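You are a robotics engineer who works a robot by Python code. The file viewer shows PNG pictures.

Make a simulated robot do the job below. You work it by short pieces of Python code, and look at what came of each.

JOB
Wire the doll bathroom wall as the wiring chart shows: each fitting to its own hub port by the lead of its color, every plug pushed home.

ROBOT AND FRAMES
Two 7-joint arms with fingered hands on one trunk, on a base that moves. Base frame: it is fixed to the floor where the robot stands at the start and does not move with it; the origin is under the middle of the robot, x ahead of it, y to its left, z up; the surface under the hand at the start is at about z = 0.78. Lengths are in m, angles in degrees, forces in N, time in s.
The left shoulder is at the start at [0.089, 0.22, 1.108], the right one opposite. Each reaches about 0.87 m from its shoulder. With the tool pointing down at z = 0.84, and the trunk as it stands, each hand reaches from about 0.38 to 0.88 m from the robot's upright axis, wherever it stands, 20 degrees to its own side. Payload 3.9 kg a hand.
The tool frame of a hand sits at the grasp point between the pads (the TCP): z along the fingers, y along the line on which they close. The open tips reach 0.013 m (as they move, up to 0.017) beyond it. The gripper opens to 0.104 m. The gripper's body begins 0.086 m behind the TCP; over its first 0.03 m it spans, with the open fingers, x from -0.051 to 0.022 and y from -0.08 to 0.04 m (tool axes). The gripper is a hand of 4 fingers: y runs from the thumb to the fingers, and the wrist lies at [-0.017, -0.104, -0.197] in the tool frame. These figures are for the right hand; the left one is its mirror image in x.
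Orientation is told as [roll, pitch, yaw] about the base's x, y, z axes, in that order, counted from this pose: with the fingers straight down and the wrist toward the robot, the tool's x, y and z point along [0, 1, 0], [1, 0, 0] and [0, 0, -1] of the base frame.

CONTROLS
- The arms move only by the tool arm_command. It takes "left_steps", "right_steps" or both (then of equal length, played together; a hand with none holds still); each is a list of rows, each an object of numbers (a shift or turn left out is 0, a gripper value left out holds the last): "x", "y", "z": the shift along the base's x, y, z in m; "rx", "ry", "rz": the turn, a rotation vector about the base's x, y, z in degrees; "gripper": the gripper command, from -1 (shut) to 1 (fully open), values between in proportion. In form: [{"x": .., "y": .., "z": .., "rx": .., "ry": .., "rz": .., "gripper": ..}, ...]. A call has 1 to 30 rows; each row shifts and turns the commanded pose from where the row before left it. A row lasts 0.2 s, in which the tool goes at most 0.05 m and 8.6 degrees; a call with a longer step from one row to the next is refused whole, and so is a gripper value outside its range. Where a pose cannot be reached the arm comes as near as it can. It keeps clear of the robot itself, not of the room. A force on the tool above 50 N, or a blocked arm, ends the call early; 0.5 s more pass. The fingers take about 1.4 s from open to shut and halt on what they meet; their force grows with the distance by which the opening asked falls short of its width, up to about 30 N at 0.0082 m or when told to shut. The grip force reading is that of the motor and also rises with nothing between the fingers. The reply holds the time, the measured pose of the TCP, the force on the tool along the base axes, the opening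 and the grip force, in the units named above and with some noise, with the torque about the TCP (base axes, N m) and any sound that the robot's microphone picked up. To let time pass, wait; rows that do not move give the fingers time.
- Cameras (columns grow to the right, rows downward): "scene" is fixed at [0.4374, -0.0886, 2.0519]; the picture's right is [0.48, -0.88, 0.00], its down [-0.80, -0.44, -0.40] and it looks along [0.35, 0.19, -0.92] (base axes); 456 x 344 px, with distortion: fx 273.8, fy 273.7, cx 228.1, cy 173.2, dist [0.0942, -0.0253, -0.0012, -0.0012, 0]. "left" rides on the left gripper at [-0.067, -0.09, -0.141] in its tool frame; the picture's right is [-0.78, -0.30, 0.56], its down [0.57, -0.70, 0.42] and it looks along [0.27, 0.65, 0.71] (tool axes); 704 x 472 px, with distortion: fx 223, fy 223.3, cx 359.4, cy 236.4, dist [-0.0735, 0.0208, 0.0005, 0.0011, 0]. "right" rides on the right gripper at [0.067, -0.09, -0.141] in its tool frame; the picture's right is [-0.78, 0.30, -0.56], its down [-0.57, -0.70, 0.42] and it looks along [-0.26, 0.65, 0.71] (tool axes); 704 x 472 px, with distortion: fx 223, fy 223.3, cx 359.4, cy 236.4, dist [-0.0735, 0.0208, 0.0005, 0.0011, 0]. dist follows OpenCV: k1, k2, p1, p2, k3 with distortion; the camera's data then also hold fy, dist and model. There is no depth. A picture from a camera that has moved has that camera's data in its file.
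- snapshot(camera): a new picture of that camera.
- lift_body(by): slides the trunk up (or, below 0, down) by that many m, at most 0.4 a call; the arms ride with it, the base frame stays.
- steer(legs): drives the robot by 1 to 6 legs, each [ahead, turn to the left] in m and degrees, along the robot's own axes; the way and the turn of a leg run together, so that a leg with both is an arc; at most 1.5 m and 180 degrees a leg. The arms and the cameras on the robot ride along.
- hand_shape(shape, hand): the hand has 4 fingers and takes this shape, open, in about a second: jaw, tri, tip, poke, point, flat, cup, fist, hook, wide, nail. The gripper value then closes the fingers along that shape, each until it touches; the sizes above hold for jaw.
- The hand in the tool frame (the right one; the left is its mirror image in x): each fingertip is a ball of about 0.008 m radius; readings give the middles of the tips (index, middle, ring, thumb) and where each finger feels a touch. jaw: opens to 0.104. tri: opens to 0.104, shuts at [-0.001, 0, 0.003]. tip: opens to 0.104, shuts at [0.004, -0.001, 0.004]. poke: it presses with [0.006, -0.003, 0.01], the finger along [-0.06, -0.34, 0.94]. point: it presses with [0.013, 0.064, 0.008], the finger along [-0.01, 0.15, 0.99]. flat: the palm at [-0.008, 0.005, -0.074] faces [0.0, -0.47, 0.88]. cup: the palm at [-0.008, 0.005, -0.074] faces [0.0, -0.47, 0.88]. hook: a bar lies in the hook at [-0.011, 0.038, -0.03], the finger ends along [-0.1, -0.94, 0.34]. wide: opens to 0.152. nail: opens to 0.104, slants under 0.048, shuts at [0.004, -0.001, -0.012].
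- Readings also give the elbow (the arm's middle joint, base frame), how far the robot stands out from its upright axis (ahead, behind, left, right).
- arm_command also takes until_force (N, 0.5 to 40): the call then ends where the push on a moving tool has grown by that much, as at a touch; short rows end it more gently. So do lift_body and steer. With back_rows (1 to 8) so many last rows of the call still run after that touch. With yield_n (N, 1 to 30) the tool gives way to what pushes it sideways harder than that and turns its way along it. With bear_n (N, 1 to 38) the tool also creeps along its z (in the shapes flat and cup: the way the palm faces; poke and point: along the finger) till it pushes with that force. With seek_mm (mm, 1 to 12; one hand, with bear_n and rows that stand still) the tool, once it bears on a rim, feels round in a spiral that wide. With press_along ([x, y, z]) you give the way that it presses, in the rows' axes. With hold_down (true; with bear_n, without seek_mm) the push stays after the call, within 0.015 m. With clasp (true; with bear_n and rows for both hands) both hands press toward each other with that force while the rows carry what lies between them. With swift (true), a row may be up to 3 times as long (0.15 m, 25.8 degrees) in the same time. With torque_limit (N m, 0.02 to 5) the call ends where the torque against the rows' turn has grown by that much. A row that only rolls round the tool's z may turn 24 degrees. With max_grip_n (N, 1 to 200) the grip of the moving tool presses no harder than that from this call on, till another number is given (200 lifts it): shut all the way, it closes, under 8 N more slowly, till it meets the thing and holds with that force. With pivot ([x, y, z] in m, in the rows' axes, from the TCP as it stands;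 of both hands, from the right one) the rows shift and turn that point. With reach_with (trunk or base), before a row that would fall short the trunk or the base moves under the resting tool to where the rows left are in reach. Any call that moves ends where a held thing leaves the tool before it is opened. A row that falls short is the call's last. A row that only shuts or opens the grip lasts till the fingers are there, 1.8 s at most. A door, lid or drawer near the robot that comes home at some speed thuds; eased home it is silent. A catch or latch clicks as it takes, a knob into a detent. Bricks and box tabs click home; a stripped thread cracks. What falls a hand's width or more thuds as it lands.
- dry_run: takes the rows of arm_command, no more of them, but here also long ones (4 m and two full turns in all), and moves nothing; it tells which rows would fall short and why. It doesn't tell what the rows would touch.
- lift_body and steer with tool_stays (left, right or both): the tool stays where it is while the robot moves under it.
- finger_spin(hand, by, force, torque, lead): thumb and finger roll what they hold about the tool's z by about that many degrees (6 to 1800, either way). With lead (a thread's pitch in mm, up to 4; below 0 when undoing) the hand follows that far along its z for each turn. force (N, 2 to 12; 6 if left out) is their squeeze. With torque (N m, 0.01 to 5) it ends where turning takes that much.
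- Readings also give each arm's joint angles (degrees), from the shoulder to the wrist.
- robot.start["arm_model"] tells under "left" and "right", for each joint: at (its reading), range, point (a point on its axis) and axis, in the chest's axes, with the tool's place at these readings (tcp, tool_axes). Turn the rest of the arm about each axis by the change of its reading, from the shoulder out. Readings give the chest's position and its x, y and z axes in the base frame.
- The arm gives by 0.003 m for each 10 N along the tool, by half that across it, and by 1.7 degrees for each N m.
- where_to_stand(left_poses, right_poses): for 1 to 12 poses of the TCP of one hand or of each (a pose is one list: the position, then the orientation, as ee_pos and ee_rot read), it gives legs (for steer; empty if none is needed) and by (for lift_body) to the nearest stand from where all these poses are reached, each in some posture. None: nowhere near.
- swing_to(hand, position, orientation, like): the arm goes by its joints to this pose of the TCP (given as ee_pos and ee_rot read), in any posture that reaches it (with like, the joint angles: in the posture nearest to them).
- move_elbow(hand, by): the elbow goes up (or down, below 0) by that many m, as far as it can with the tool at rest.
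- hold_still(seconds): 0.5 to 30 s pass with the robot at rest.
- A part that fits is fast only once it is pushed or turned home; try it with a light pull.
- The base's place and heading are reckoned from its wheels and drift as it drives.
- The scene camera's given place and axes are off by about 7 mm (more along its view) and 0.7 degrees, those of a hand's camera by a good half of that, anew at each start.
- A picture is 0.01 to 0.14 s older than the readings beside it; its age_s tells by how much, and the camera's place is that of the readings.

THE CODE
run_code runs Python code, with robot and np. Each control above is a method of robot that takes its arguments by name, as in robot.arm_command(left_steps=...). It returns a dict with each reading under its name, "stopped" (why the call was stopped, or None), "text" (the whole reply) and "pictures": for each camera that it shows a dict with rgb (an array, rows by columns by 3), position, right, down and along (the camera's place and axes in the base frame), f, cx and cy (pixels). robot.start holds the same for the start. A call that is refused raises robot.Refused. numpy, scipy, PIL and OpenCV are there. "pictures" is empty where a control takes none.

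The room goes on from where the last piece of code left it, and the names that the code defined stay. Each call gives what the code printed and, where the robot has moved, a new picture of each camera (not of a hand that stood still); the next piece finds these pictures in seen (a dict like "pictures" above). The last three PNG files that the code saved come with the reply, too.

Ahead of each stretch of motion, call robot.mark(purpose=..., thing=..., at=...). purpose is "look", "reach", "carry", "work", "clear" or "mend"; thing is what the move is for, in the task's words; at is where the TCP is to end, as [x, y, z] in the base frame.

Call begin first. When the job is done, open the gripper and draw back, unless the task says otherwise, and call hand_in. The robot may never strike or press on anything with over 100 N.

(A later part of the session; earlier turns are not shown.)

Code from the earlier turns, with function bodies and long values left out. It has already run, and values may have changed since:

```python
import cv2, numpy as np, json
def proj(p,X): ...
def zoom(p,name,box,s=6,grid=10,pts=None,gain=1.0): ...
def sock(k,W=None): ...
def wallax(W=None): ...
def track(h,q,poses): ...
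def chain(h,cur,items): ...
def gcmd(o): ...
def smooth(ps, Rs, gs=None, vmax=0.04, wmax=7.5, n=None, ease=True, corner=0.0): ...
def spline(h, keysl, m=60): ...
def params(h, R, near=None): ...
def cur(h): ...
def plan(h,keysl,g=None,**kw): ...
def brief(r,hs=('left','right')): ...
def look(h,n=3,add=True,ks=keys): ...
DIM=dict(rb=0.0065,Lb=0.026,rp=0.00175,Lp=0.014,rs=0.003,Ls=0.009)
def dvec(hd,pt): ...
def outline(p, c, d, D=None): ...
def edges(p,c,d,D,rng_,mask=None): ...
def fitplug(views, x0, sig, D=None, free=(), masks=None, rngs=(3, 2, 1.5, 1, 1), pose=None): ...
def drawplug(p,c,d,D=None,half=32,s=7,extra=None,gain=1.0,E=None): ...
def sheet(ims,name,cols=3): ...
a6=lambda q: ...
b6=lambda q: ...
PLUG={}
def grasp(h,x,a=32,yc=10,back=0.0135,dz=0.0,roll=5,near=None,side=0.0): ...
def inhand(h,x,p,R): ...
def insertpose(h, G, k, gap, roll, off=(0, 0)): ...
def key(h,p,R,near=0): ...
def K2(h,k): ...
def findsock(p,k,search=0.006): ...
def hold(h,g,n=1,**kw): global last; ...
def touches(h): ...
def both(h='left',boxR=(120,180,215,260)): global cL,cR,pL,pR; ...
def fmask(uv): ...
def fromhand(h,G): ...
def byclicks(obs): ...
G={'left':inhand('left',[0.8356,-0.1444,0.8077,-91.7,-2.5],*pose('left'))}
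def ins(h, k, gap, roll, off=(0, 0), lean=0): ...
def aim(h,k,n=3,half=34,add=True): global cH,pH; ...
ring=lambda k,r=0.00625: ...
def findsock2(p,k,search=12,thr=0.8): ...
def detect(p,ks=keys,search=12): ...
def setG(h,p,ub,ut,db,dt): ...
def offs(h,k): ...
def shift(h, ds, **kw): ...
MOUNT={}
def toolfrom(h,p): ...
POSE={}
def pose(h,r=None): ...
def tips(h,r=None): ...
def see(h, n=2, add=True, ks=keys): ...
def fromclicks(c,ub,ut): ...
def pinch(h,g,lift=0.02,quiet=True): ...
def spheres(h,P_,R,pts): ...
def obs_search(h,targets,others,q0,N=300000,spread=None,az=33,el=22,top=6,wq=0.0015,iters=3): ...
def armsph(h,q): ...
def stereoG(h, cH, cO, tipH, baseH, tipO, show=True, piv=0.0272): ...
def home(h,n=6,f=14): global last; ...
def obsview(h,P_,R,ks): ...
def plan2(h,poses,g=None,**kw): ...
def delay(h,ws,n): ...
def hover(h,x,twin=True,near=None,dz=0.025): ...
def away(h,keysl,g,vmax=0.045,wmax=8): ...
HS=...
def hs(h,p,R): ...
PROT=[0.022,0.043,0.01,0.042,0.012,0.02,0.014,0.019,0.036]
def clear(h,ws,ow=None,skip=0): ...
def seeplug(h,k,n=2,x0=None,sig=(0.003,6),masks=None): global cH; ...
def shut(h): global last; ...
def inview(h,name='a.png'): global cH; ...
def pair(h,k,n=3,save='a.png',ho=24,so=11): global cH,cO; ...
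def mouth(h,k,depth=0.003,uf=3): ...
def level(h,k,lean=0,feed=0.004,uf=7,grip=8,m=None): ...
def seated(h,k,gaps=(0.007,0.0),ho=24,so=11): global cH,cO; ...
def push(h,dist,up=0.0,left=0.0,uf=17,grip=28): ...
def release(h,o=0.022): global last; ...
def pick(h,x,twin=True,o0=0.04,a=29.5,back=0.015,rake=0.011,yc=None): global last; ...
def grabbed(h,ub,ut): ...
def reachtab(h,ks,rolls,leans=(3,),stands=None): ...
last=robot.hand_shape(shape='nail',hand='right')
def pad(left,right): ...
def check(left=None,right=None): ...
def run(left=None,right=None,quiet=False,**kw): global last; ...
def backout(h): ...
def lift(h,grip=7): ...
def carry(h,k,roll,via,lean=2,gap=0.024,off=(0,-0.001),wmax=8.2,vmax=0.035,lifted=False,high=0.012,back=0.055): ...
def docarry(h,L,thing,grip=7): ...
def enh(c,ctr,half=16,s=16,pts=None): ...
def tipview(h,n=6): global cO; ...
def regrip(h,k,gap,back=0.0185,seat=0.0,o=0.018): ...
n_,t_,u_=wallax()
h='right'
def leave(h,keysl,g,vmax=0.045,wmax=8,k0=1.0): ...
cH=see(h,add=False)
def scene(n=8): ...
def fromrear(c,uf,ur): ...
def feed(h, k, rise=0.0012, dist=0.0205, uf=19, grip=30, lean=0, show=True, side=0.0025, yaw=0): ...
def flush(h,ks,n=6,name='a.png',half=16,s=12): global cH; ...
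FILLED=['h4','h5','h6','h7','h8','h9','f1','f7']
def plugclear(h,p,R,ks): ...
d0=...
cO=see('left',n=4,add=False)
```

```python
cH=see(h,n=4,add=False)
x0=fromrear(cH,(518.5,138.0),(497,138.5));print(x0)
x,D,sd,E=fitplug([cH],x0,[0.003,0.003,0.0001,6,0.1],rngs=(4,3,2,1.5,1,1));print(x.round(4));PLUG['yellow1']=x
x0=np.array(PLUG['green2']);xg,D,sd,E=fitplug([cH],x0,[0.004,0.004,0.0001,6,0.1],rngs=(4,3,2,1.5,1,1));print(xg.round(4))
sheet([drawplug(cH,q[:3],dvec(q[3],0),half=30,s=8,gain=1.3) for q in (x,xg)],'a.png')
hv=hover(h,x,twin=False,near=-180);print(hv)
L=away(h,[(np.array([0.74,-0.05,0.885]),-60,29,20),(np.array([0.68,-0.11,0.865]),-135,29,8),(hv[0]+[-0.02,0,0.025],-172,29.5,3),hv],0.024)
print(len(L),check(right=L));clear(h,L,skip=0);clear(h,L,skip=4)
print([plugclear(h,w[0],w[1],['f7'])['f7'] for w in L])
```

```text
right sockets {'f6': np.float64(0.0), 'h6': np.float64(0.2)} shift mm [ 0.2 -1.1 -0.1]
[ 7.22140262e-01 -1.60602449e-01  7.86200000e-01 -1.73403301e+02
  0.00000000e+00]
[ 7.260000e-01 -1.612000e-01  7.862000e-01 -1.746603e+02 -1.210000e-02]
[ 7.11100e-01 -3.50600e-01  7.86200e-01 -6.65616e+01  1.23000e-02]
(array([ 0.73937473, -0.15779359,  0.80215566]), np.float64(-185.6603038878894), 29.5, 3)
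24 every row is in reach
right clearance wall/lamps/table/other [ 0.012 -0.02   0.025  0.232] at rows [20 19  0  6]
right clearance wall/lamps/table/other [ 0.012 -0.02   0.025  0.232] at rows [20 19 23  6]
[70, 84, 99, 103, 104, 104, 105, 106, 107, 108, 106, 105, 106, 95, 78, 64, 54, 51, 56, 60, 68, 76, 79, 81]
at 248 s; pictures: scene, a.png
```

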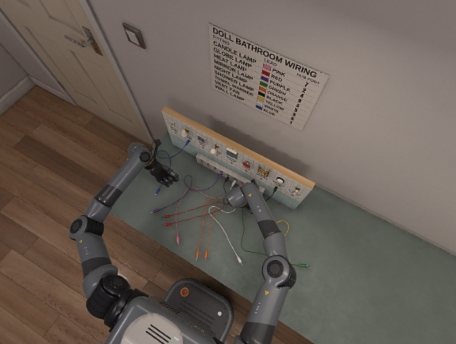

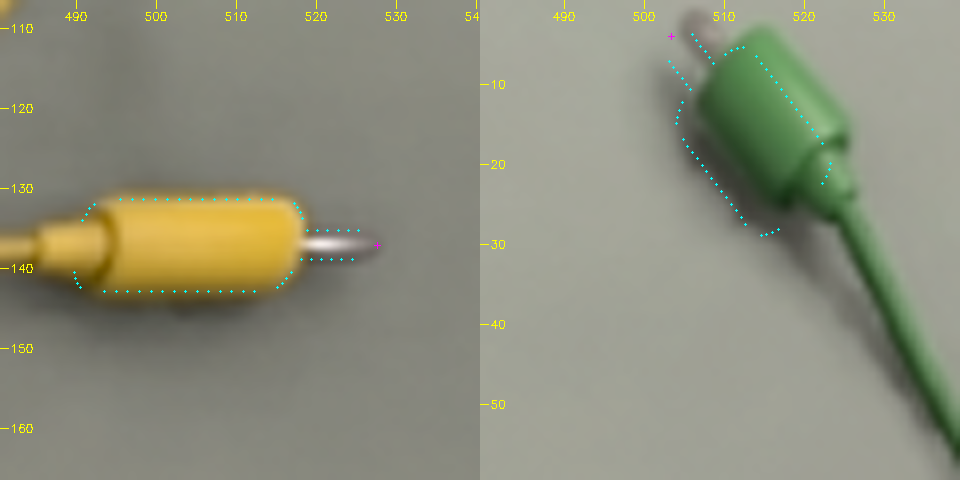

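```python
for hd in (-185.6,-190):
  for dz in (0.025,0.0):
    k=grasp(h,x,a=29.5,yc=11+(-185.6-hd),back=0.0155,dz=0.002+dz,roll=3,near=-180);p,R=K2(h,k);print(hd,dz,(p+R@np.array([-0.017,-0.104,-0.197])).round(3),(p+R@MOUNT[h][0]).round(3),end=' ');clear(h,[(p,R)])
print(HS.round(3));print(PROT,[sock(k).round(3) for k in ('f7','f8')])
L=away(h,[(np.array([0.73,-0.05,0.885]),-60,29,20),(np.array([0.64,-0.12,0.855]),-135,29,8),(hv[0]+[-0.06,0,0.02],-183,29.5,3),hv],0.024)
print(len(L),check(right=L));clear(h,L,skip=4)
```

```text
-185.6 0.025 [ 0.841 -0.264  0.97 ] [ 0.743 -0.24   0.963] right clearance wall/lamps/table/other [0.029 0.036 0.025 0.417] at rows [0 0 0 0]
-185.6 0.0 [ 0.841 -0.264  0.945] [ 0.743 -0.24   0.938] right clearance wall/lamps/table/other [0.029 0.046 0.    0.421] at rows [0 0 0 0]
-190 0.025 [ 0.833 -0.271  0.97 ] [ 0.736 -0.24   0.963] right clearance wall/lamps/table/other [0.04  0.046 0.025 0.419] at rows [0 0 0 0]
-190 0.0 [ 0.833 -0.271  0.945] [ 0.736 -0.24   0.938] right clearance wall/lamps/table/other [0.04  0.055 0.    0.422] at rows [0 0 0 0]
[[ 0.008  0.02  -0.012  0.009]
 [ 0.012  0.04  -0.018  0.009]
 [ 0.012  0.05  -0.041  0.011]
 [ 0.012  0.03  -0.078  0.013]
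 [ 0.    -0.022 -0.013  0.009]
 [ 0.    -0.043 -0.018  0.012]
 [ 0.    -0.055 -0.05   0.015]
 [ 0.008 -0.02  -0.085  0.016]
 [-0.032  0.026 -0.035  0.01 ]
 [-0.015 -0.01  -0.1    0.037]
 [-0.017 -0.05  -0.13   0.042]
 [-0.017 -0.104 -0.197  0.06 ]
 [ 0.072 -0.102 -0.154  0.018]]
[0.022, 0.043, 0.01, 0.042, 0.012, 0.02, 0.014, 0.019, 0.036] [array([ 0.921, -0.09 ,  0.931]), array([ 0.918, -0.166,  0.931])]
24 every row is in reach
right clearance wall/lamps/table/other [0.029 0.027 0.025 0.234] at rows [23 19 23  6]
at 248 s; pictures: scene
```

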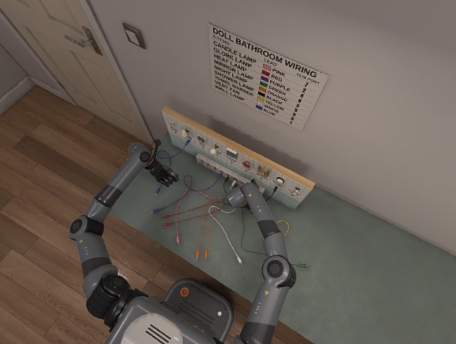

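```python
robot.mark(purpose='reach',thing='yellow lead, free plug',at=[float(v) for v in hv[0]])
r=run(right=L)
x=seeplug(h,'yellow1')
```

```text
t 252.9 stopped None
["right joints allow a turn about the tool's z of: [50.0, -30.0]"]
right {'ee_pos': [0.7399, -0.157, 0.8019], 'ee_rot': [29.7, 3.1, 84.1], 'ft_force': [0.2, 0.2, -0.4], 'wrist_torque': [-0.02, -0.04, -0.02], 'opening': 0.0243, 'grip_force': 0.0, 'fingertips': [[0.0094, 0.0194, -0.0124], [-0.0113, -0.0025, -0.0462], [-0.0302, -0.0072, -0.0541], [0.0013, -0.0215, -0.0116]], 'joint angles': [71.1, 50.4, -91.9, 54.7, -35.8, 80.5, 109.7], 'elbow': [0.5265, -0.3706, 1.0701]}
chest [0.195, 0.001, 1.0986] [0.1965, -0.0004, 0.0]
right sockets {'f2': np.float64(0.1), 'f3': np.float64(0.1), 'f4': np.float64(0.0), 'f5': np.float64(0.1), 'f6': np.float64(0.2), 'h1': np.float64(0.2), 'h2': np.float64(0.2)} shift mm [-0.2 -1.7  1.4]
yellow1 [ 7.270000e-01 -1.618000e-01  7.862000e-01 -1.744799e+02  5.000000e-04] [1.000e-04 2.000e-04 6.996e-01] moved mm [ 1.  -0.6]
at 253 s; pictures: scene, right, a.png
```

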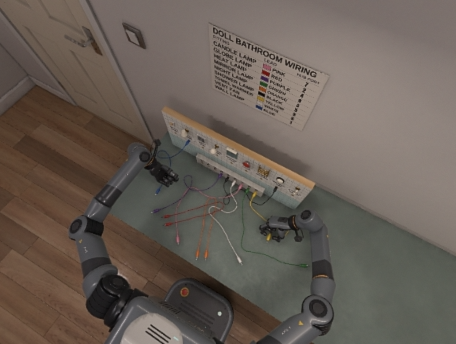

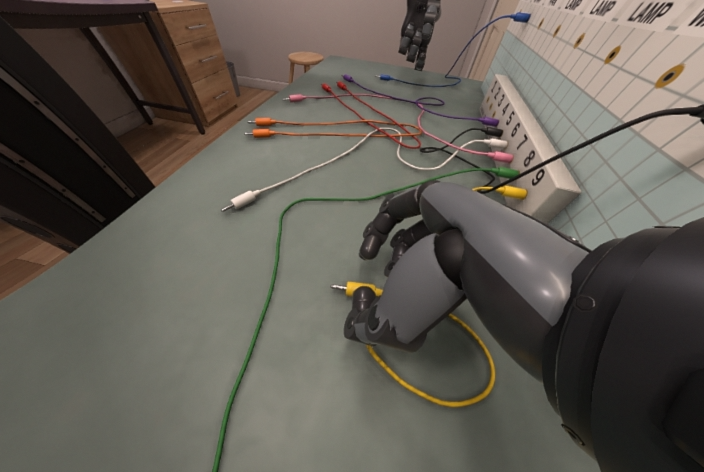

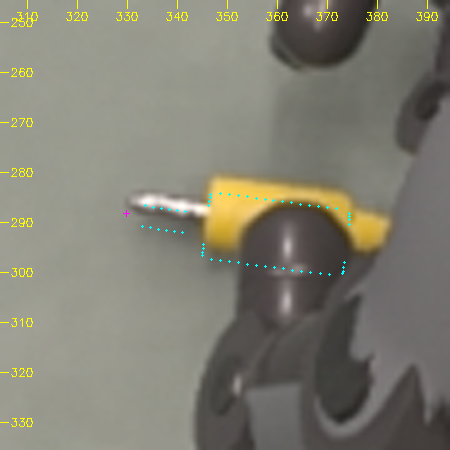

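```python
x=fromclicks(cH,(346.3,287.7),(330,285.6));print(x);x[3]=-174.5;PLUG['yellow1']=x
cS=scene();cO=see('left',n=4,add=False)
sheet([zoom(cS,None,(240,185,310,255),9,gain=1.4,pts=proj(cS,x[:3])),zoom(cO,None,(420,290,560,400),5,gain=1.5,pts=proj(cO,x[:3]))],'a.png')
zoom(cH,'b.png',(320,170,520,420),4,gain=1.5);
```

```text
[ 7.26688154e-01 -1.59280628e-01  7.86200000e-01 -1.74039794e+02
  0.00000000e+00]
left sockets {'f3': np.float64(0.2), 'f4': np.float64(0.1), 'f5': np.float64(0.1), 'f6': np.float64(0.1), 'h1': np.float64(0.2), 'h2': np.float64(0.2), 'h3': np.float64(0.2)} shift mm [ 0.7 -0.5  0.9]
at 253 s; pictures: a.png, b.png
```

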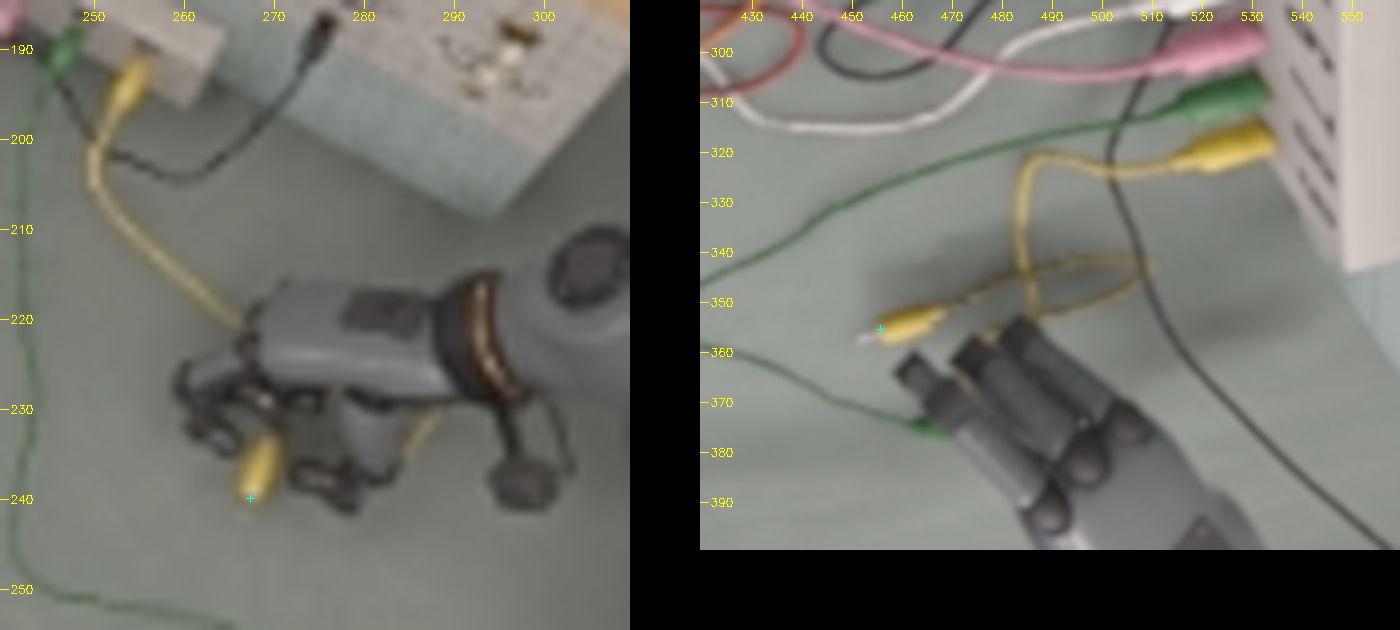

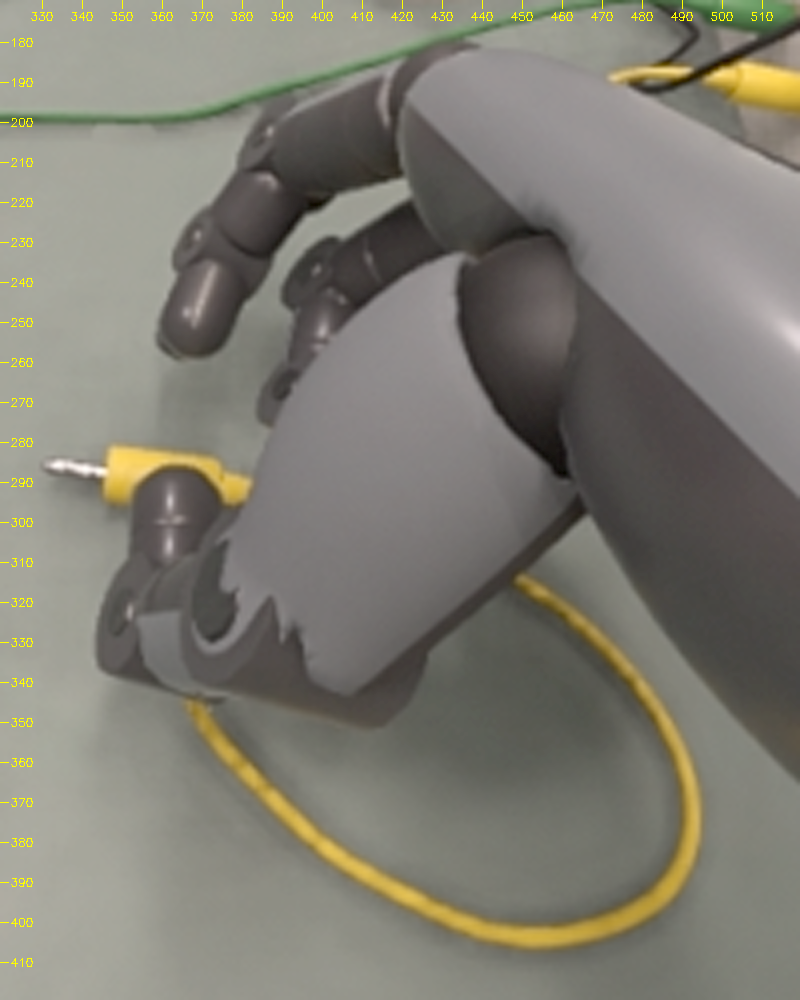

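```python
if pick(h,x,twin=False,back=0.0165): shut(h)
inview(h)
```

```text
None 0.0243
tips [[0.7428, -0.1377, 0.7916], [0.7456, -0.1793, 0.789]]
tips [[0.7431, -0.1382, 0.7899], [0.7477, -0.1794, 0.7888]]
touch 3 [ 0.7488 -0.179   0.7798]
t 256.5 stopped None
["right joints allow a turn about the tool's z of: [50.0, -20.0]"]
right {'ee_pos': [0.7429, -0.1583, 0.7758], 'ee_rot': [29.2, 2.8, 84.6], 'ft_force': [-1.2, -1.1, 3.3], 'wrist_torque': [-0.01, 0.01, -0.04], 'opening': 0.0061, 'grip_force': 4.7, 'fingertips': [[0.0076, 0.0069, -0.0121], [-0.0104, -0.0036, -0.0477], [-0.0309, -0.0074, -0.0562], [0.001, -0.0142, -0.0135]], 'touch': [[0.0065, 0.0024, -0.0085], None, None, [-0.0001, -0.0096, -0.0079]], 'joint angles': [69.3, 47.2, -92.3, 50.3, -35.8, 80.2, 106.5], 'elbow': [0.5317, -0.3631, 1.0542]}
chest [0.1948, 0.0009, 1.0986] [0.1965, -0.0004, 0.0]
tips [[0.7429, -0.1507, 0.7897], [0.7473, -0.1724, 0.7888]]
touch 0 [ 0.7417 -0.1553  0.7863]
touch 3 [ 0.746  -0.1679  0.7831]
right sockets {'h1': np.float64(0.2), 'h2': np.float64(0.1)} shift mm [-0.2 -0.8 -0.3]
at 256 s; pictures: scene, right, a.png
```

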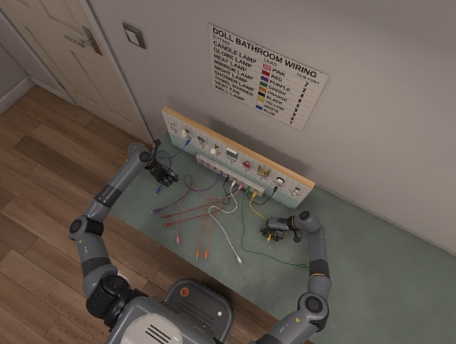

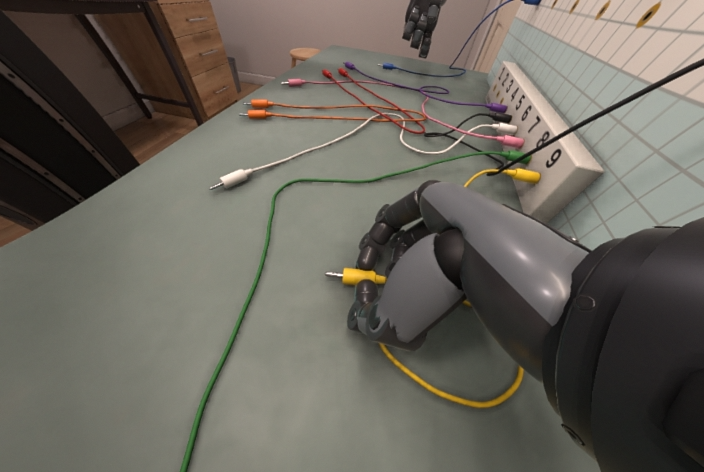

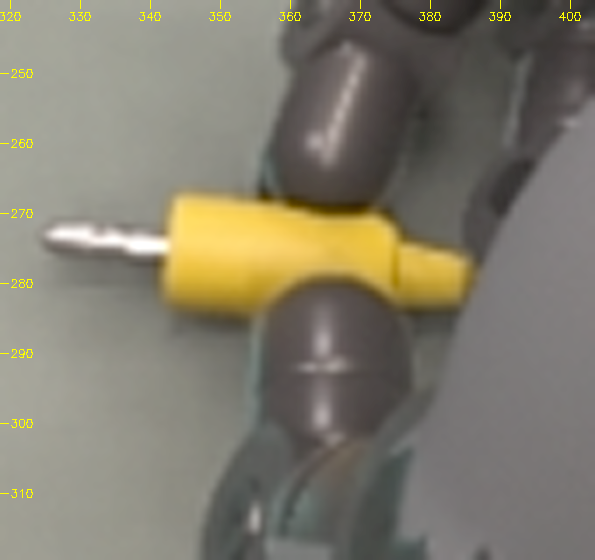

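```python
grabbed(h,(342.7,275.3),(324.7,273.4))
L=carry(h,'f6',10,[(np.array([0.66,-0.15,0.85]),-178,29,4),(np.array([0.645,-0.09,0.90]),-115,29,6),(np.array([0.75,-0.02,0.925]),-45,29,9)],lean=2,off=(0,-0.003),high=0.004)
print([plugclear(h,w[0],w[1],['f7'])['f7'] for w in L])
```

```text
a_eff 29.7 skew 13.8 [ 0.0169 -0.0083 -0.0018]
27 every row is in reach
right clearance wall/lamps/table/other [0.026 0.029 0.055 0.218] at rows [26  7  3 21]
right clearance wall/lamps/table/other [0.001 0.017 0.136 0.236] at rows [0 0 0 0]
lens at home [0.911 0.046 1.088]
[88, 84, 77, 86, 106, 108, 103, 93, 87, 87, 92, 103, 117, 133, 137, 135, 135, 130, 127, 126, 125, 123, 106, 84, 51, 24, 18]
at 256 s; pictures: scene
```

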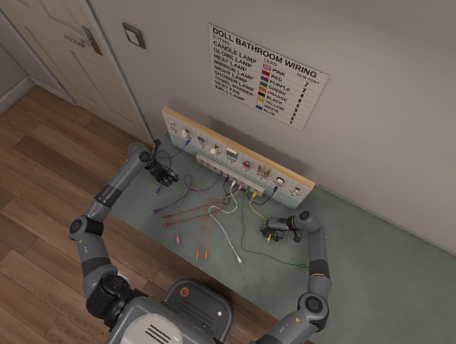

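```python
r=docarry(h,L,'yellow lead plug to the towel warmer')
pair(h,'f6',ho=30,so=9);tipview(h)
```

```text
t 262.4 stopped None
["right joints allow a turn about the tool's z of: [180.0, -140.0]"]
right {'ee_pos': [0.8828, -0.016, 0.9151], 'ee_rot': [29.4, 10.2, -105.8], 'ft_force': [1.0, -0.5, -0.3], 'wrist_torque': [0.0, -0.03, -0.01], 'opening': 0.0033, 'grip_force': 3.4, 'fingertips': [[0.0081, 0.0057, -0.0111], [-0.011, -0.0022, -0.0567], [-0.0298, -0.004, -0.0625], [0.0004, -0.0144, -0.0127]], 'touch': [[0.0056, 0.0014, -0.008], None, None, [0.0036, -0.0093, -0.007]], 'joint angles': [108.6, 12.7, -114.1, 40.6, -81.7, 88.9, -18.5], 'elbow': [0.5577, -0.1416, 1.1852]}
chest [0.1941, 0.0, 1.0951] [0.1965, -0.0004, 0.0]
right sockets {'f6': np.float64(0.2), 'f8': np.float64(0.2)} shift mm [-0.9 -0.8  0.1]
left sockets {'f3': np.float64(0.1), 'f4': np.float64(0.1), 'f5': np.float64(0.2), 'f6': np.float64(0.1), 'h1': np.float64(0.1), 'h2': np.float64(0.1), 'h3': np.float64(0.3)} shift mm [ 0.8 -0.2  0.8]
tip minus socket (in, left, up) mm [-10.4  -0.6  -4.3] heading-wall 0.0 pitch 2.2
predicted own base/tip [[342.7, 275.3], [324.5, 273.4]] other tip [[601.6 392.8]]
left sockets {'f3': np.float64(0.2), 'f4': np.float64(0.2), 'f5': np.float64(0.2), 'f6': np.float64(0.1), 'h1': np.float64(0.2), 'h2': np.float64(0.1), 'h3': np.float64(0.2)} shift mm [ 0.8 -0.2  0.8]
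at 263 s; pictures: scene, right, a.png, b.png
```

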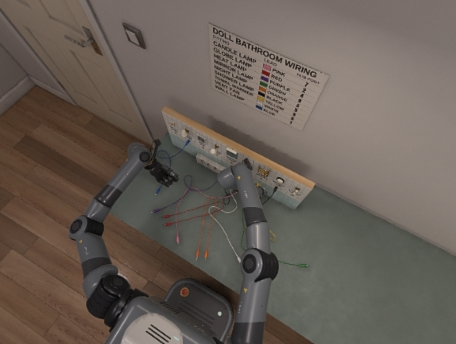

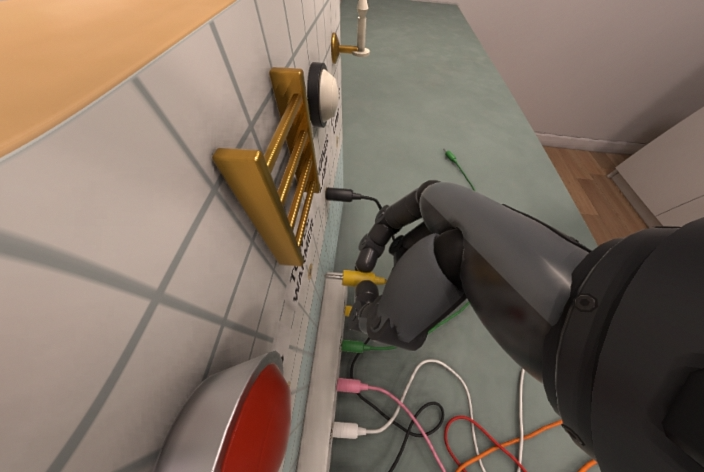

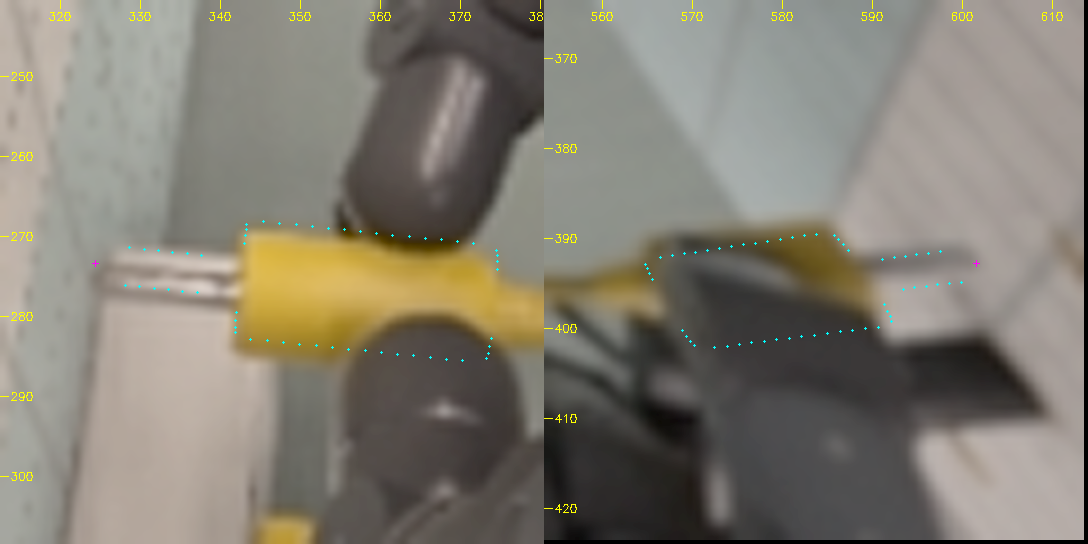

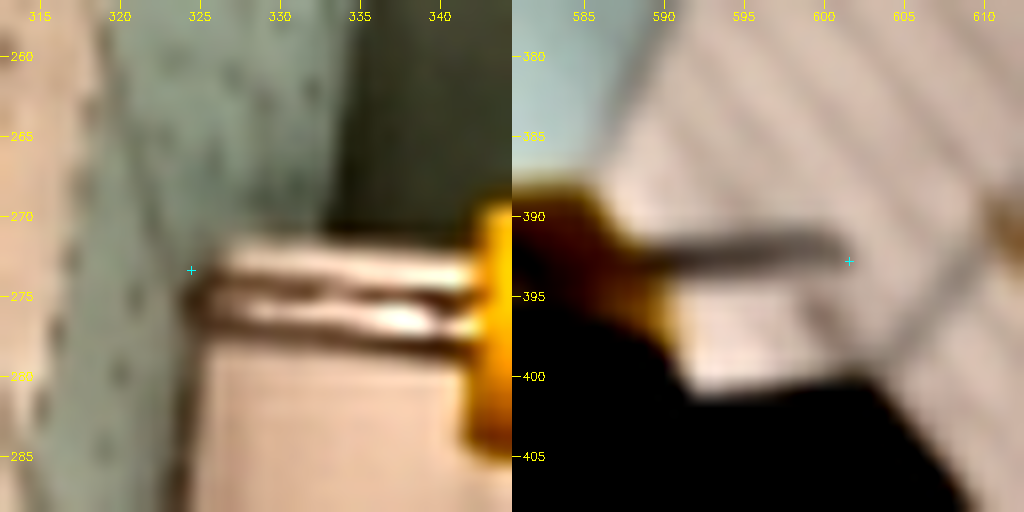

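```python
stereoG(h,cH,cO,(324.2,275.5),(342.5,277.0),(601.7,393.1),show=False)
robot.mark(purpose='work',thing='yellow plug into the towel warmer socket',at=[float(v) for v in pose(h)[0]+0.024*n_])
r=mouth(h,'f6')
pair(h,'f6',ho=30,so=9)
```

```text
resid [array([ 0.2, -0. ]), array([ 0.2, -0. ])] pinch to tip 0.0312 a_eff 27.5 skew 16.6
tip minus socket (in, left, up) mm [-10.5   1.3  -3.8] heading-wall 2.4 pitch 4.8
t 264.0 stopped None
["right joints allow a turn about the tool's z of: [30.0, -240.0]"]
right {'ee_pos': [0.8983, -0.0152, 0.9192], 'ee_rot': [29.5, 10.4, -105.7], 'ft_force': [-1.7, -0.6, -0.8], 'wrist_torque': [0.0, -0.01, -0.02], 'opening': 0.0033, 'grip_force': 3.2, 'fingertips': [[0.0081, 0.0057, -0.0111], [-0.012, -0.0029, -0.0532], [-0.0291, -0.0053, -0.0602], [0.0004, -0.0144, -0.0127]], 'touch': [[0.0034, 0.0028, -0.007], None, None, [0.0011, -0.0091, -0.0078]], 'joint angles': [107.4, 10.4, -114.2, 34.2, -81.8, 89.3, -22.1], 'elbow': [0.559, -0.1356, 1.1742]}
chest [0.1938, 0.0001, 1.0951] [0.1965, -0.0004, 0.0]
left sockets {'f3': np.float64(0.1), 'f4': np.float64(0.1), 'f5': np.float64(0.2), 'h1': np.float64(0.1), 'h2': np.float64(0.1), 'h3': np.float64(0.3)} shift mm [ 0.7 -0.1  0.8]
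tip minus socket (in, left, up) mm [4.1 1.5 0.2] heading-wall 2.4 pitch 4.8
predicted own base/tip [[342.6, 277.0], [324.2, 275.5]] other tip [[619.7 394.6]]
at 265 s; pictures: scene, right, a.png
```

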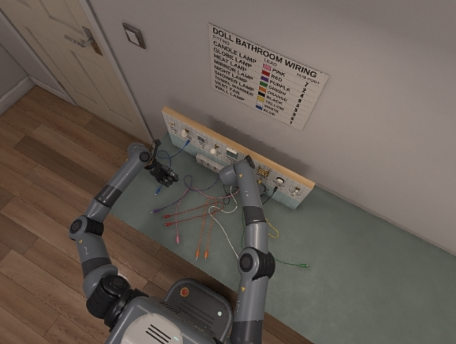

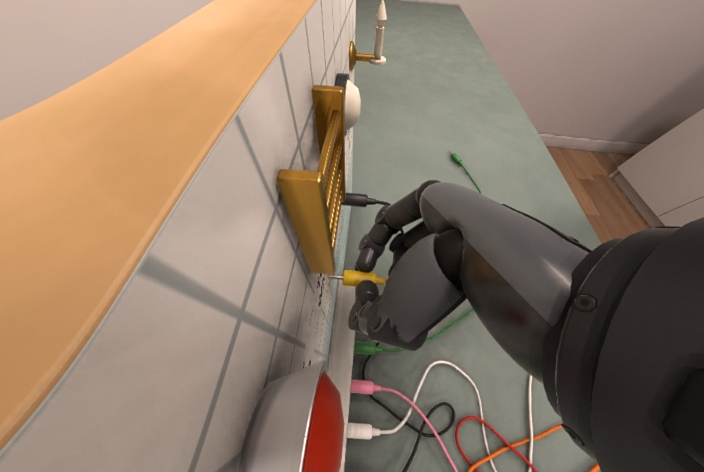

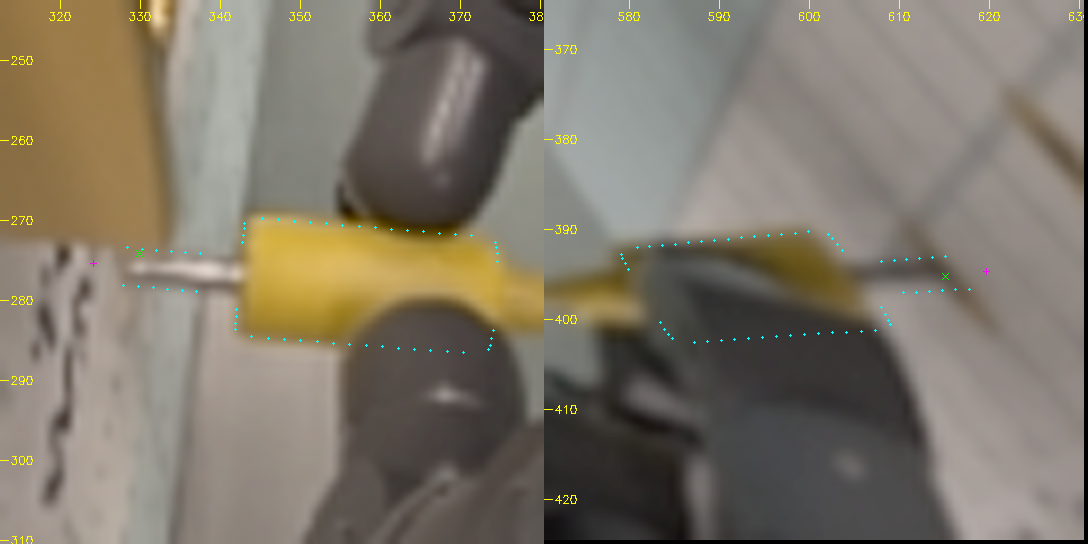

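```python
def anchor(h,k,depth,w=1.0):
    p,R=pose(h);x=fromhand(h,G[h]);d=dvec(x[3],x[4]);q=x[:3]+d*(DIM['Lp']-depth);e=sock(k)-q
    POSE[h]=(last['t'],p+w*e,R);print('anchor mm',(e*1e3).round(1))
anchor(h,'f6',0.0031,0.8)
r=feed(h,'f6',lean=0,dist=0.0225,uf=21,show=False)
seated(h,'f6',(0.0,),ho=30,so=9)
```

```text
anchor mm [-1.1 -1.4  0. ]
angle 5.4 off [0.1 3.5 2.6]
right clearance wall/lamps/table/other [-0.002  0.012  0.141  0.237] at rows [0 0 0 0]
t 266.8 stopped None
["right joints allow a turn about the tool's z of: [0.0, -230.0]", 'heard: snap']
right {'ee_pos': [0.9139, -0.0135, 0.9219], 'ee_rot': [29.3, 10.3, -106.3], 'ft_force': [-19.9, -7.0, -2.5], 'wrist_torque': [0.05, -0.15, -0.16], 'opening': 0.0008, 'grip_force': 30.0, 'fingertips': [[0.0073, 0.0075, -0.0101], [-0.0108, -0.0026, -0.0565], [-0.0297, -0.0049, -0.0636], [-0.0038, -0.0106, -0.013]], 'touch': [[0.0055, 0.0042, -0.0048], None, None, [0.0004, -0.0061, -0.0084]], 'joint angles': [103.5, 2.4, -114.7, 17.1, -81.9, 91.0, -30.1], 'elbow': [0.5554, -0.1031, 1.1371]}
chest [0.1921, -0.0007, 1.0941] [0.1963, -0.0004, 0.0]
tips [[0.9126, -0.0231, 0.9327], [0.9071, -0.0024, 0.9331]]
touch 0 [ 0.9147 -0.0193  0.9279]
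touch 3 [ 0.9116 -0.008   0.9304]
left sockets {'f3': np.float64(0.1), 'f4': np.float64(0.1), 'f5': np.float64(0.0), 'h1': np.float64(0.1), 'h2': np.float64(0.1), 'h3': np.float64(0.1)} shift mm [0.4 0.4 0.8]
pinch minus socket [-12.3   0.9   1.2]
at 267 s; pictures: scene, right, a.png
```

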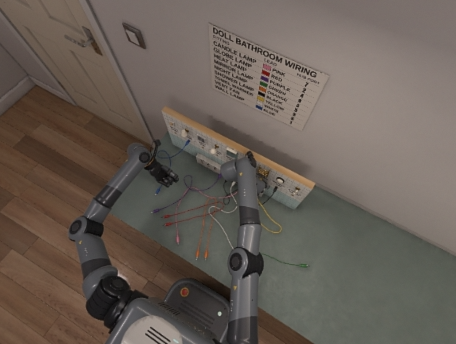

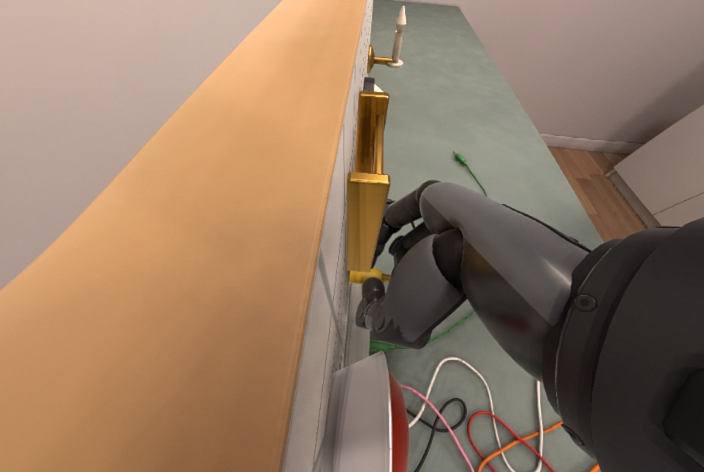

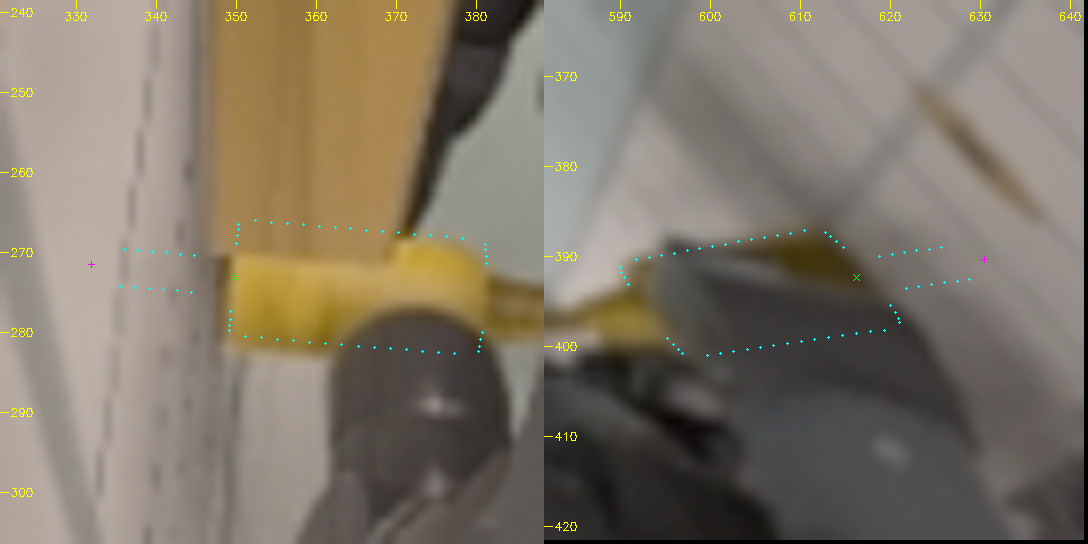

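```python
robot.mark(purpose='clear',thing='yellow plug in the towel warmer socket',at=[float(v) for v in pose(h)[0]])
release(h);FILLED.append('f6')
cH=see(h,add=False);cO=see('left',n=4,add=False)
sheet([drawplug(cH,sock('f6'),n_,half=30,s=9,gain=1.5),drawplug(cO,sock('f6'),n_,half=30,s=9,gain=1.5)],'a.png')
x=np.array(PLUG['green2']);x[:2]=[0.709,-0.353];x[3]=-63;PLUG['green2']=x
hv=hover(h,x,twin=False,near=-70);print(hv,cur(h))
k=cur(h);b=backout(h)
L=away(h,[(np.array([0.78,-0.08,0.93]),-30,29,8),(np.array([0.715,-0.29,0.87]),-65,29,4),hv],0.024)
print(len(L),check(right=L));clear(h,L,skip=0);print([plugclear(h,w[0],w[1],['f7'])['f7'] for w in L])
```

```text
None 0.0229 [-0.2, -0.1, -0.9] None []
left sockets {'f3': np.float64(0.1), 'f4': np.float64(0.2), 'f5': np.float64(0.0), 'h1': np.float64(0.2), 'h2': np.float64(0.1), 'h3': np.float64(0.0)} shift mm [0.2 0.1 0.5]
(array([ 0.7008356 , -0.34180231,  0.80215566]), np.float64(-74.0), 29.5, 3) (array([ 0.91174921, -0.01212116,  0.92165855]), np.float64(-15.622491264656563), np.float64(29.579256037993197), np.float64(10.331654641917972))
12 every row is in reach
right clearance wall/lamps/table/other [0.013 0.007 0.025 0.245] at rows [ 0  0 11  0]
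[27, 36, 52, 70, 70, 84, 102, 122, 111, 105, 104, 107]
at 268 s; pictures: scene, right, a.png
```

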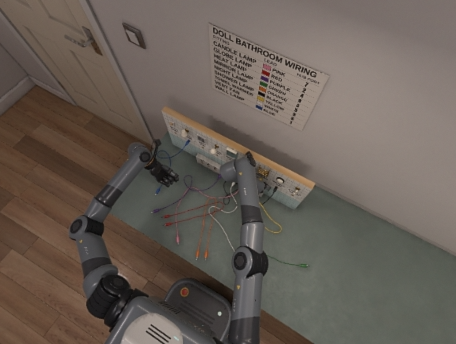

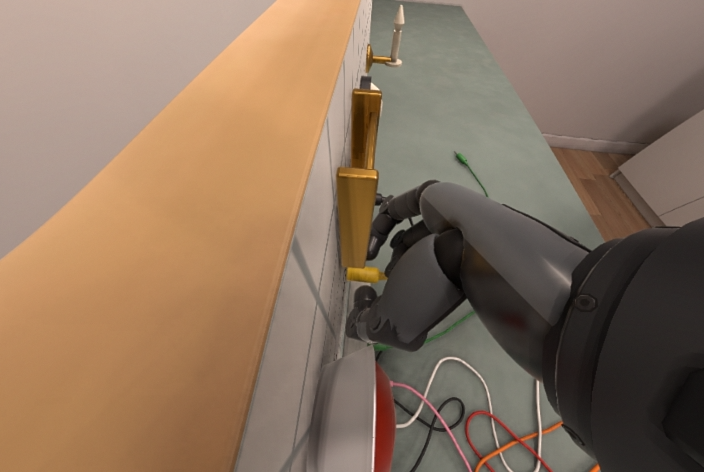

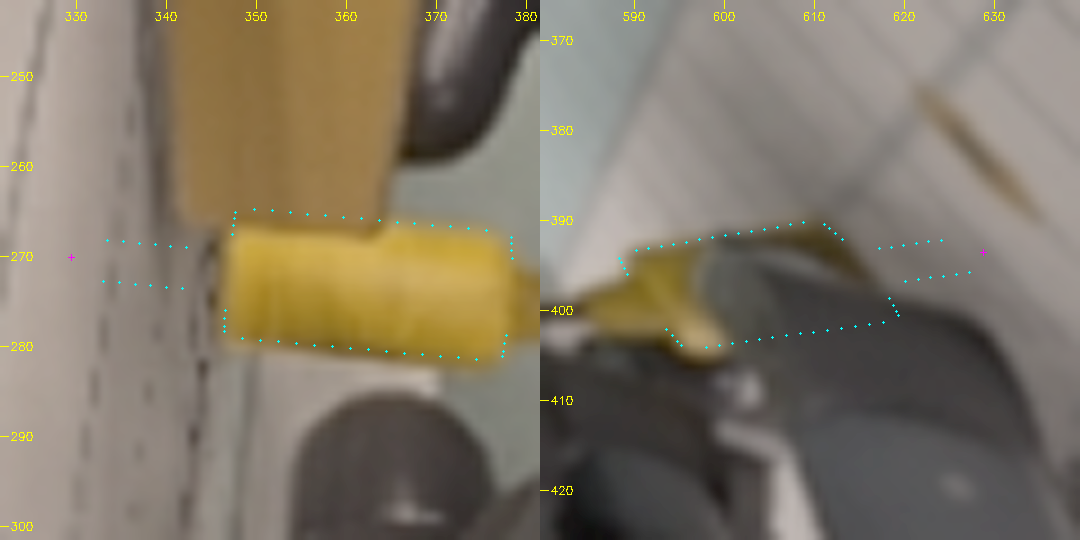

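```python
def away2(h,keysl,g,first=(0.04,0.026),vmax=0.045,wmax=8):
    k=cur(h);R=pose(h)[1];n=wallax()[0];hu=-R[:,2]-n*(-R[:,2]@n);hu/=np.linalg.norm(hu)
    ws=plan(h,[(k[0]-first[0]*n+first[1]*hu,)+k[1:]]+keysl,vmax=vmax,wmax=wmax)
    return [(p,R,None if i<3 else gcmd(g)) for i,(p,R,_) in enumerate(ws)]
L=away2(h,[(np.array([0.77,-0.07,0.985]),-30,29,8),(np.array([0.71,-0.32,0.91]),-68,29,4),hv],0.024)
print(len(L),check(right=L));clear(h,L,skip=0)
robot.mark(purpose='reach',thing='green lead, free plug',at=[float(v) for v in hv[0]])
r=run(right=L)
x=seeplug(h,'green2')
```

```text
13 every row is in reach
right clearance wall/lamps/table/other [0.017 0.013 0.025 0.241] at rows [ 0  0 12  0]
t 271.7 stopped None
["right joints allow a turn about the tool's z of: [140.0, -190.0]"]
right {'ee_pos': [0.7003, -0.3419, 0.8016], 'ee_rot': [29.3, 3.1, -164.2], 'ft_force': [0.1, 0.6, 0.4], 'wrist_torque': [-0.01, 0.0, -0.01], 'opening': 0.0233, 'grip_force': 0.0, 'fingertips': [[0.0096, 0.0184, -0.0123], [-0.0108, -0.0029, -0.0464], [-0.03, -0.0065, -0.0532], [-0.0007, -0.0202, -0.013]], 'joint angles': [97.8, 52.5, -126.8, 76.5, -74.0, 92.3, 25.6], 'elbow': [0.5358, -0.3542, 1.1809]}
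chest [0.1961, 0.0002, 1.0996] [0.1965, -0.0004, 0.0]
green2 [ 7.09000e-01 -3.53400e-01  7.86200e-01 -7.36477e+01  1.20000e-03] [2.000e-04 2.000e-04 6.035e-01] moved mm [ 0.  -0.4]
at 272 s; pictures: scene, right, a.png
```

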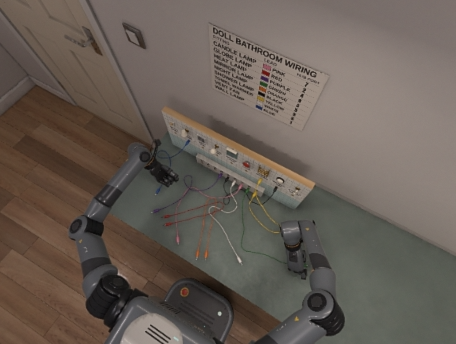

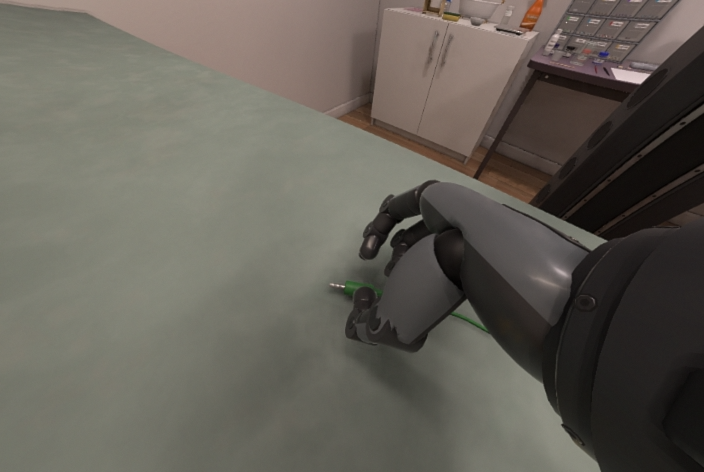

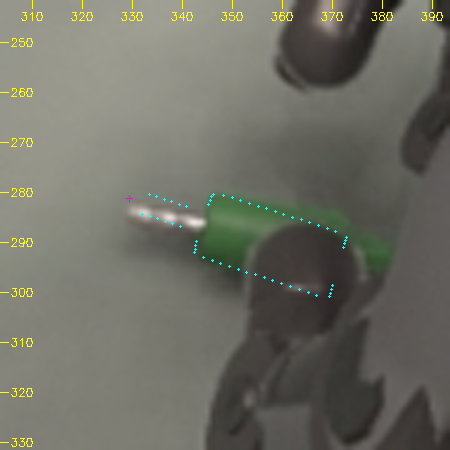

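```python
x=fromclicks(cH,(344.8,286.7),(329,283.7));print(x);PLUG['green2']=x
if pick(h,x,twin=False,back=0.0165): shut(h)
inview(h)
```

```text
[  0.70926889  -0.35304365   0.7862     -65.68944373   0.        ]
None 0.0233
tips [[0.6828, -0.3457, 0.7922], [0.7183, -0.3276, 0.7898]]
tips [[0.6826, -0.3454, 0.7903], [0.7185, -0.329, 0.7897]]
touch 3 [ 0.7177 -0.328   0.7795]
t 275.2 stopped None
["right joints allow a turn about the tool's z of: [130.0, -200.0]"]
right {'ee_pos': [0.7008, -0.339, 0.7757], 'ee_rot': [29.3, 3.1, -166.7], 'ft_force': [0.3, 0.4, 0.5], 'wrist_torque': [0.04, 0.0, 0.02], 'opening': 0.0074, 'grip_force': 3.1, 'fingertips': [[0.0075, 0.0069, -0.0124], [-0.0107, -0.0024, -0.0482], [-0.0298, -0.0074, -0.0554], [0.0012, -0.0155, -0.0132]], 'touch': [[0.0053, 0.0018, -0.0107], None, None, [-0.0005, -0.0088, -0.0105]], 'joint angles': [94.2, 49.9, -126.3, 72.6, -72.8, 91.3, 26.9], 'elbow': [0.5423, -0.3461, 1.1616]}
chest [0.1963, 0.0001, 1.0995] [0.1965, -0.0004, 0.0]
tips [[0.6934, -0.3412, 0.7898], [0.714, -0.3303, 0.7886]]
touch 0 [ 0.6983 -0.339   0.7875]
touch 3 [ 0.7076 -0.3317  0.7851]
at 275 s; pictures: scene, right, a.png
```

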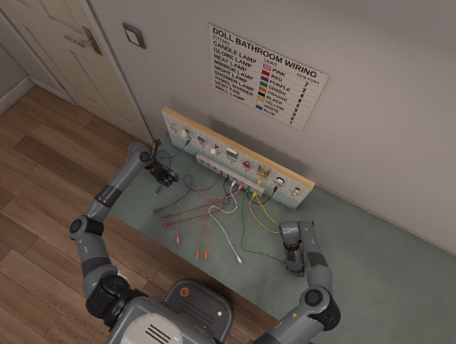

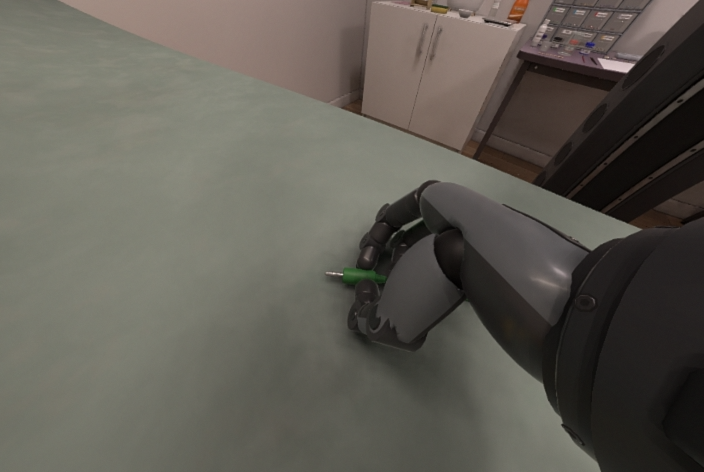

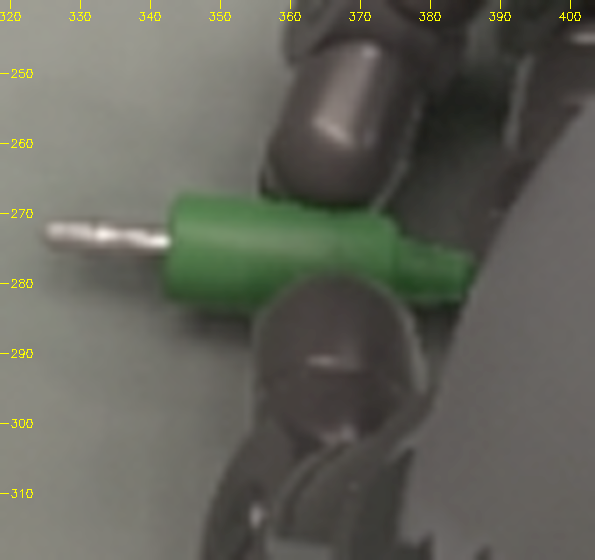

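```python
grabbed(h,(342.7,274.7),(324.8,272.4))
for roll in (52,56,60,65):
  for lean in (2,5):
    print(roll,lean)
    L=carry(h,'f4',roll,[(np.array([0.70,-0.2,0.91]),-55,29,18),(np.array([0.76,0.06,0.94]),-25,29,45)],lean=lean,off=(0,-0.001),high=0.004)
reachtab(h,['f4'],[45,50,55,60,65,70],leans=(2,5))
```

```text
a_eff 30.0 skew 12.2 [ 0.017  -0.0078 -0.0018]
52 2
21 every row is in reach
right clearance wall/lamps/table/other [0.028 0.028 0.057 0.174] at rows [20 20  3 18]
right clearance wall/lamps/table/other [0.003 0.005 0.112 0.207] at rows [0 0 0 0]
lens at home [0.909 0.077 1.086]
52 5
21 every row is in reach
right clearance wall/lamps/table/other [0.03  0.032 0.057 0.173] at rows [20 20  3 18]
right clearance wall/lamps/table/other [0.004 0.007 0.111 0.207] at rows [0 0 0 0]
lens at home [0.907 0.077 1.086]
56 2
21 every row is in reach
right clearance wall/lamps/table/other [0.028 0.028 0.057 0.176] at rows [20 20  3 18]
right clearance wall/lamps/table/other [0.003 0.005 0.109 0.207] at rows [0 0 0 0]
lens at home [0.909 0.066 1.082]
56 5
21 every row is in reach
right clearance wall/lamps/table/other [0.03  0.032 0.057 0.175] at rows [20 20  3 18]
right clearance wall/lamps/table/other [0.004 0.007 0.109 0.207] at rows [0 0 0 0]
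lens at home [0.907 0.066 1.081]
60 2
21 every row is in reach
right clearance wall/lamps/table/other [0.025 0.028 0.057 0.178] at rows [20 20  3 18]
right clearance wall/lamps/table/other [0.003 0.005 0.107 0.206] at rows [0 0 0 0]
lens at home [0.909 0.056 1.076]
60 5
21 every row is in reach
right clearance wall/lamps/table/other [0.03  0.031 0.057 0.177] at rows [20 20  3 18]
right clearance wall/lamps/table/other [0.004 0.007 0.106 0.206] at rows [0 0 0 0]
lens at home [0.907 0.056 1.076]
65 2
21 every row is in reach
right clearance wall/lamps/table/other [0.022 0.022 0.057 0.181] at rows [20 20  3 18]
right clearance wall/lamps/table/other [0.003 0.005 0.103 0.205] at rows [0 0 0 0]
lens at home [0.909 0.043 1.068]
65 5
21 every row is in reach
right clearance wall/lamps/table/other [0.029 0.025 0.057 0.18 ] at rows [20 20  3 18]
right clearance wall/lamps/table/other [0.004 0.007 0.102 0.205] at rows [0 0 0 0]
lens at home [0.907 0.043 1.068]
right (0.195, 0, 0, 1.095) lean 2 f4  7 13 22 29 34 39
right (0.195, 0, 0, 1.095) lean 5 f4 11 21 28 34 37 41
at 275 s; pictures: scene
```

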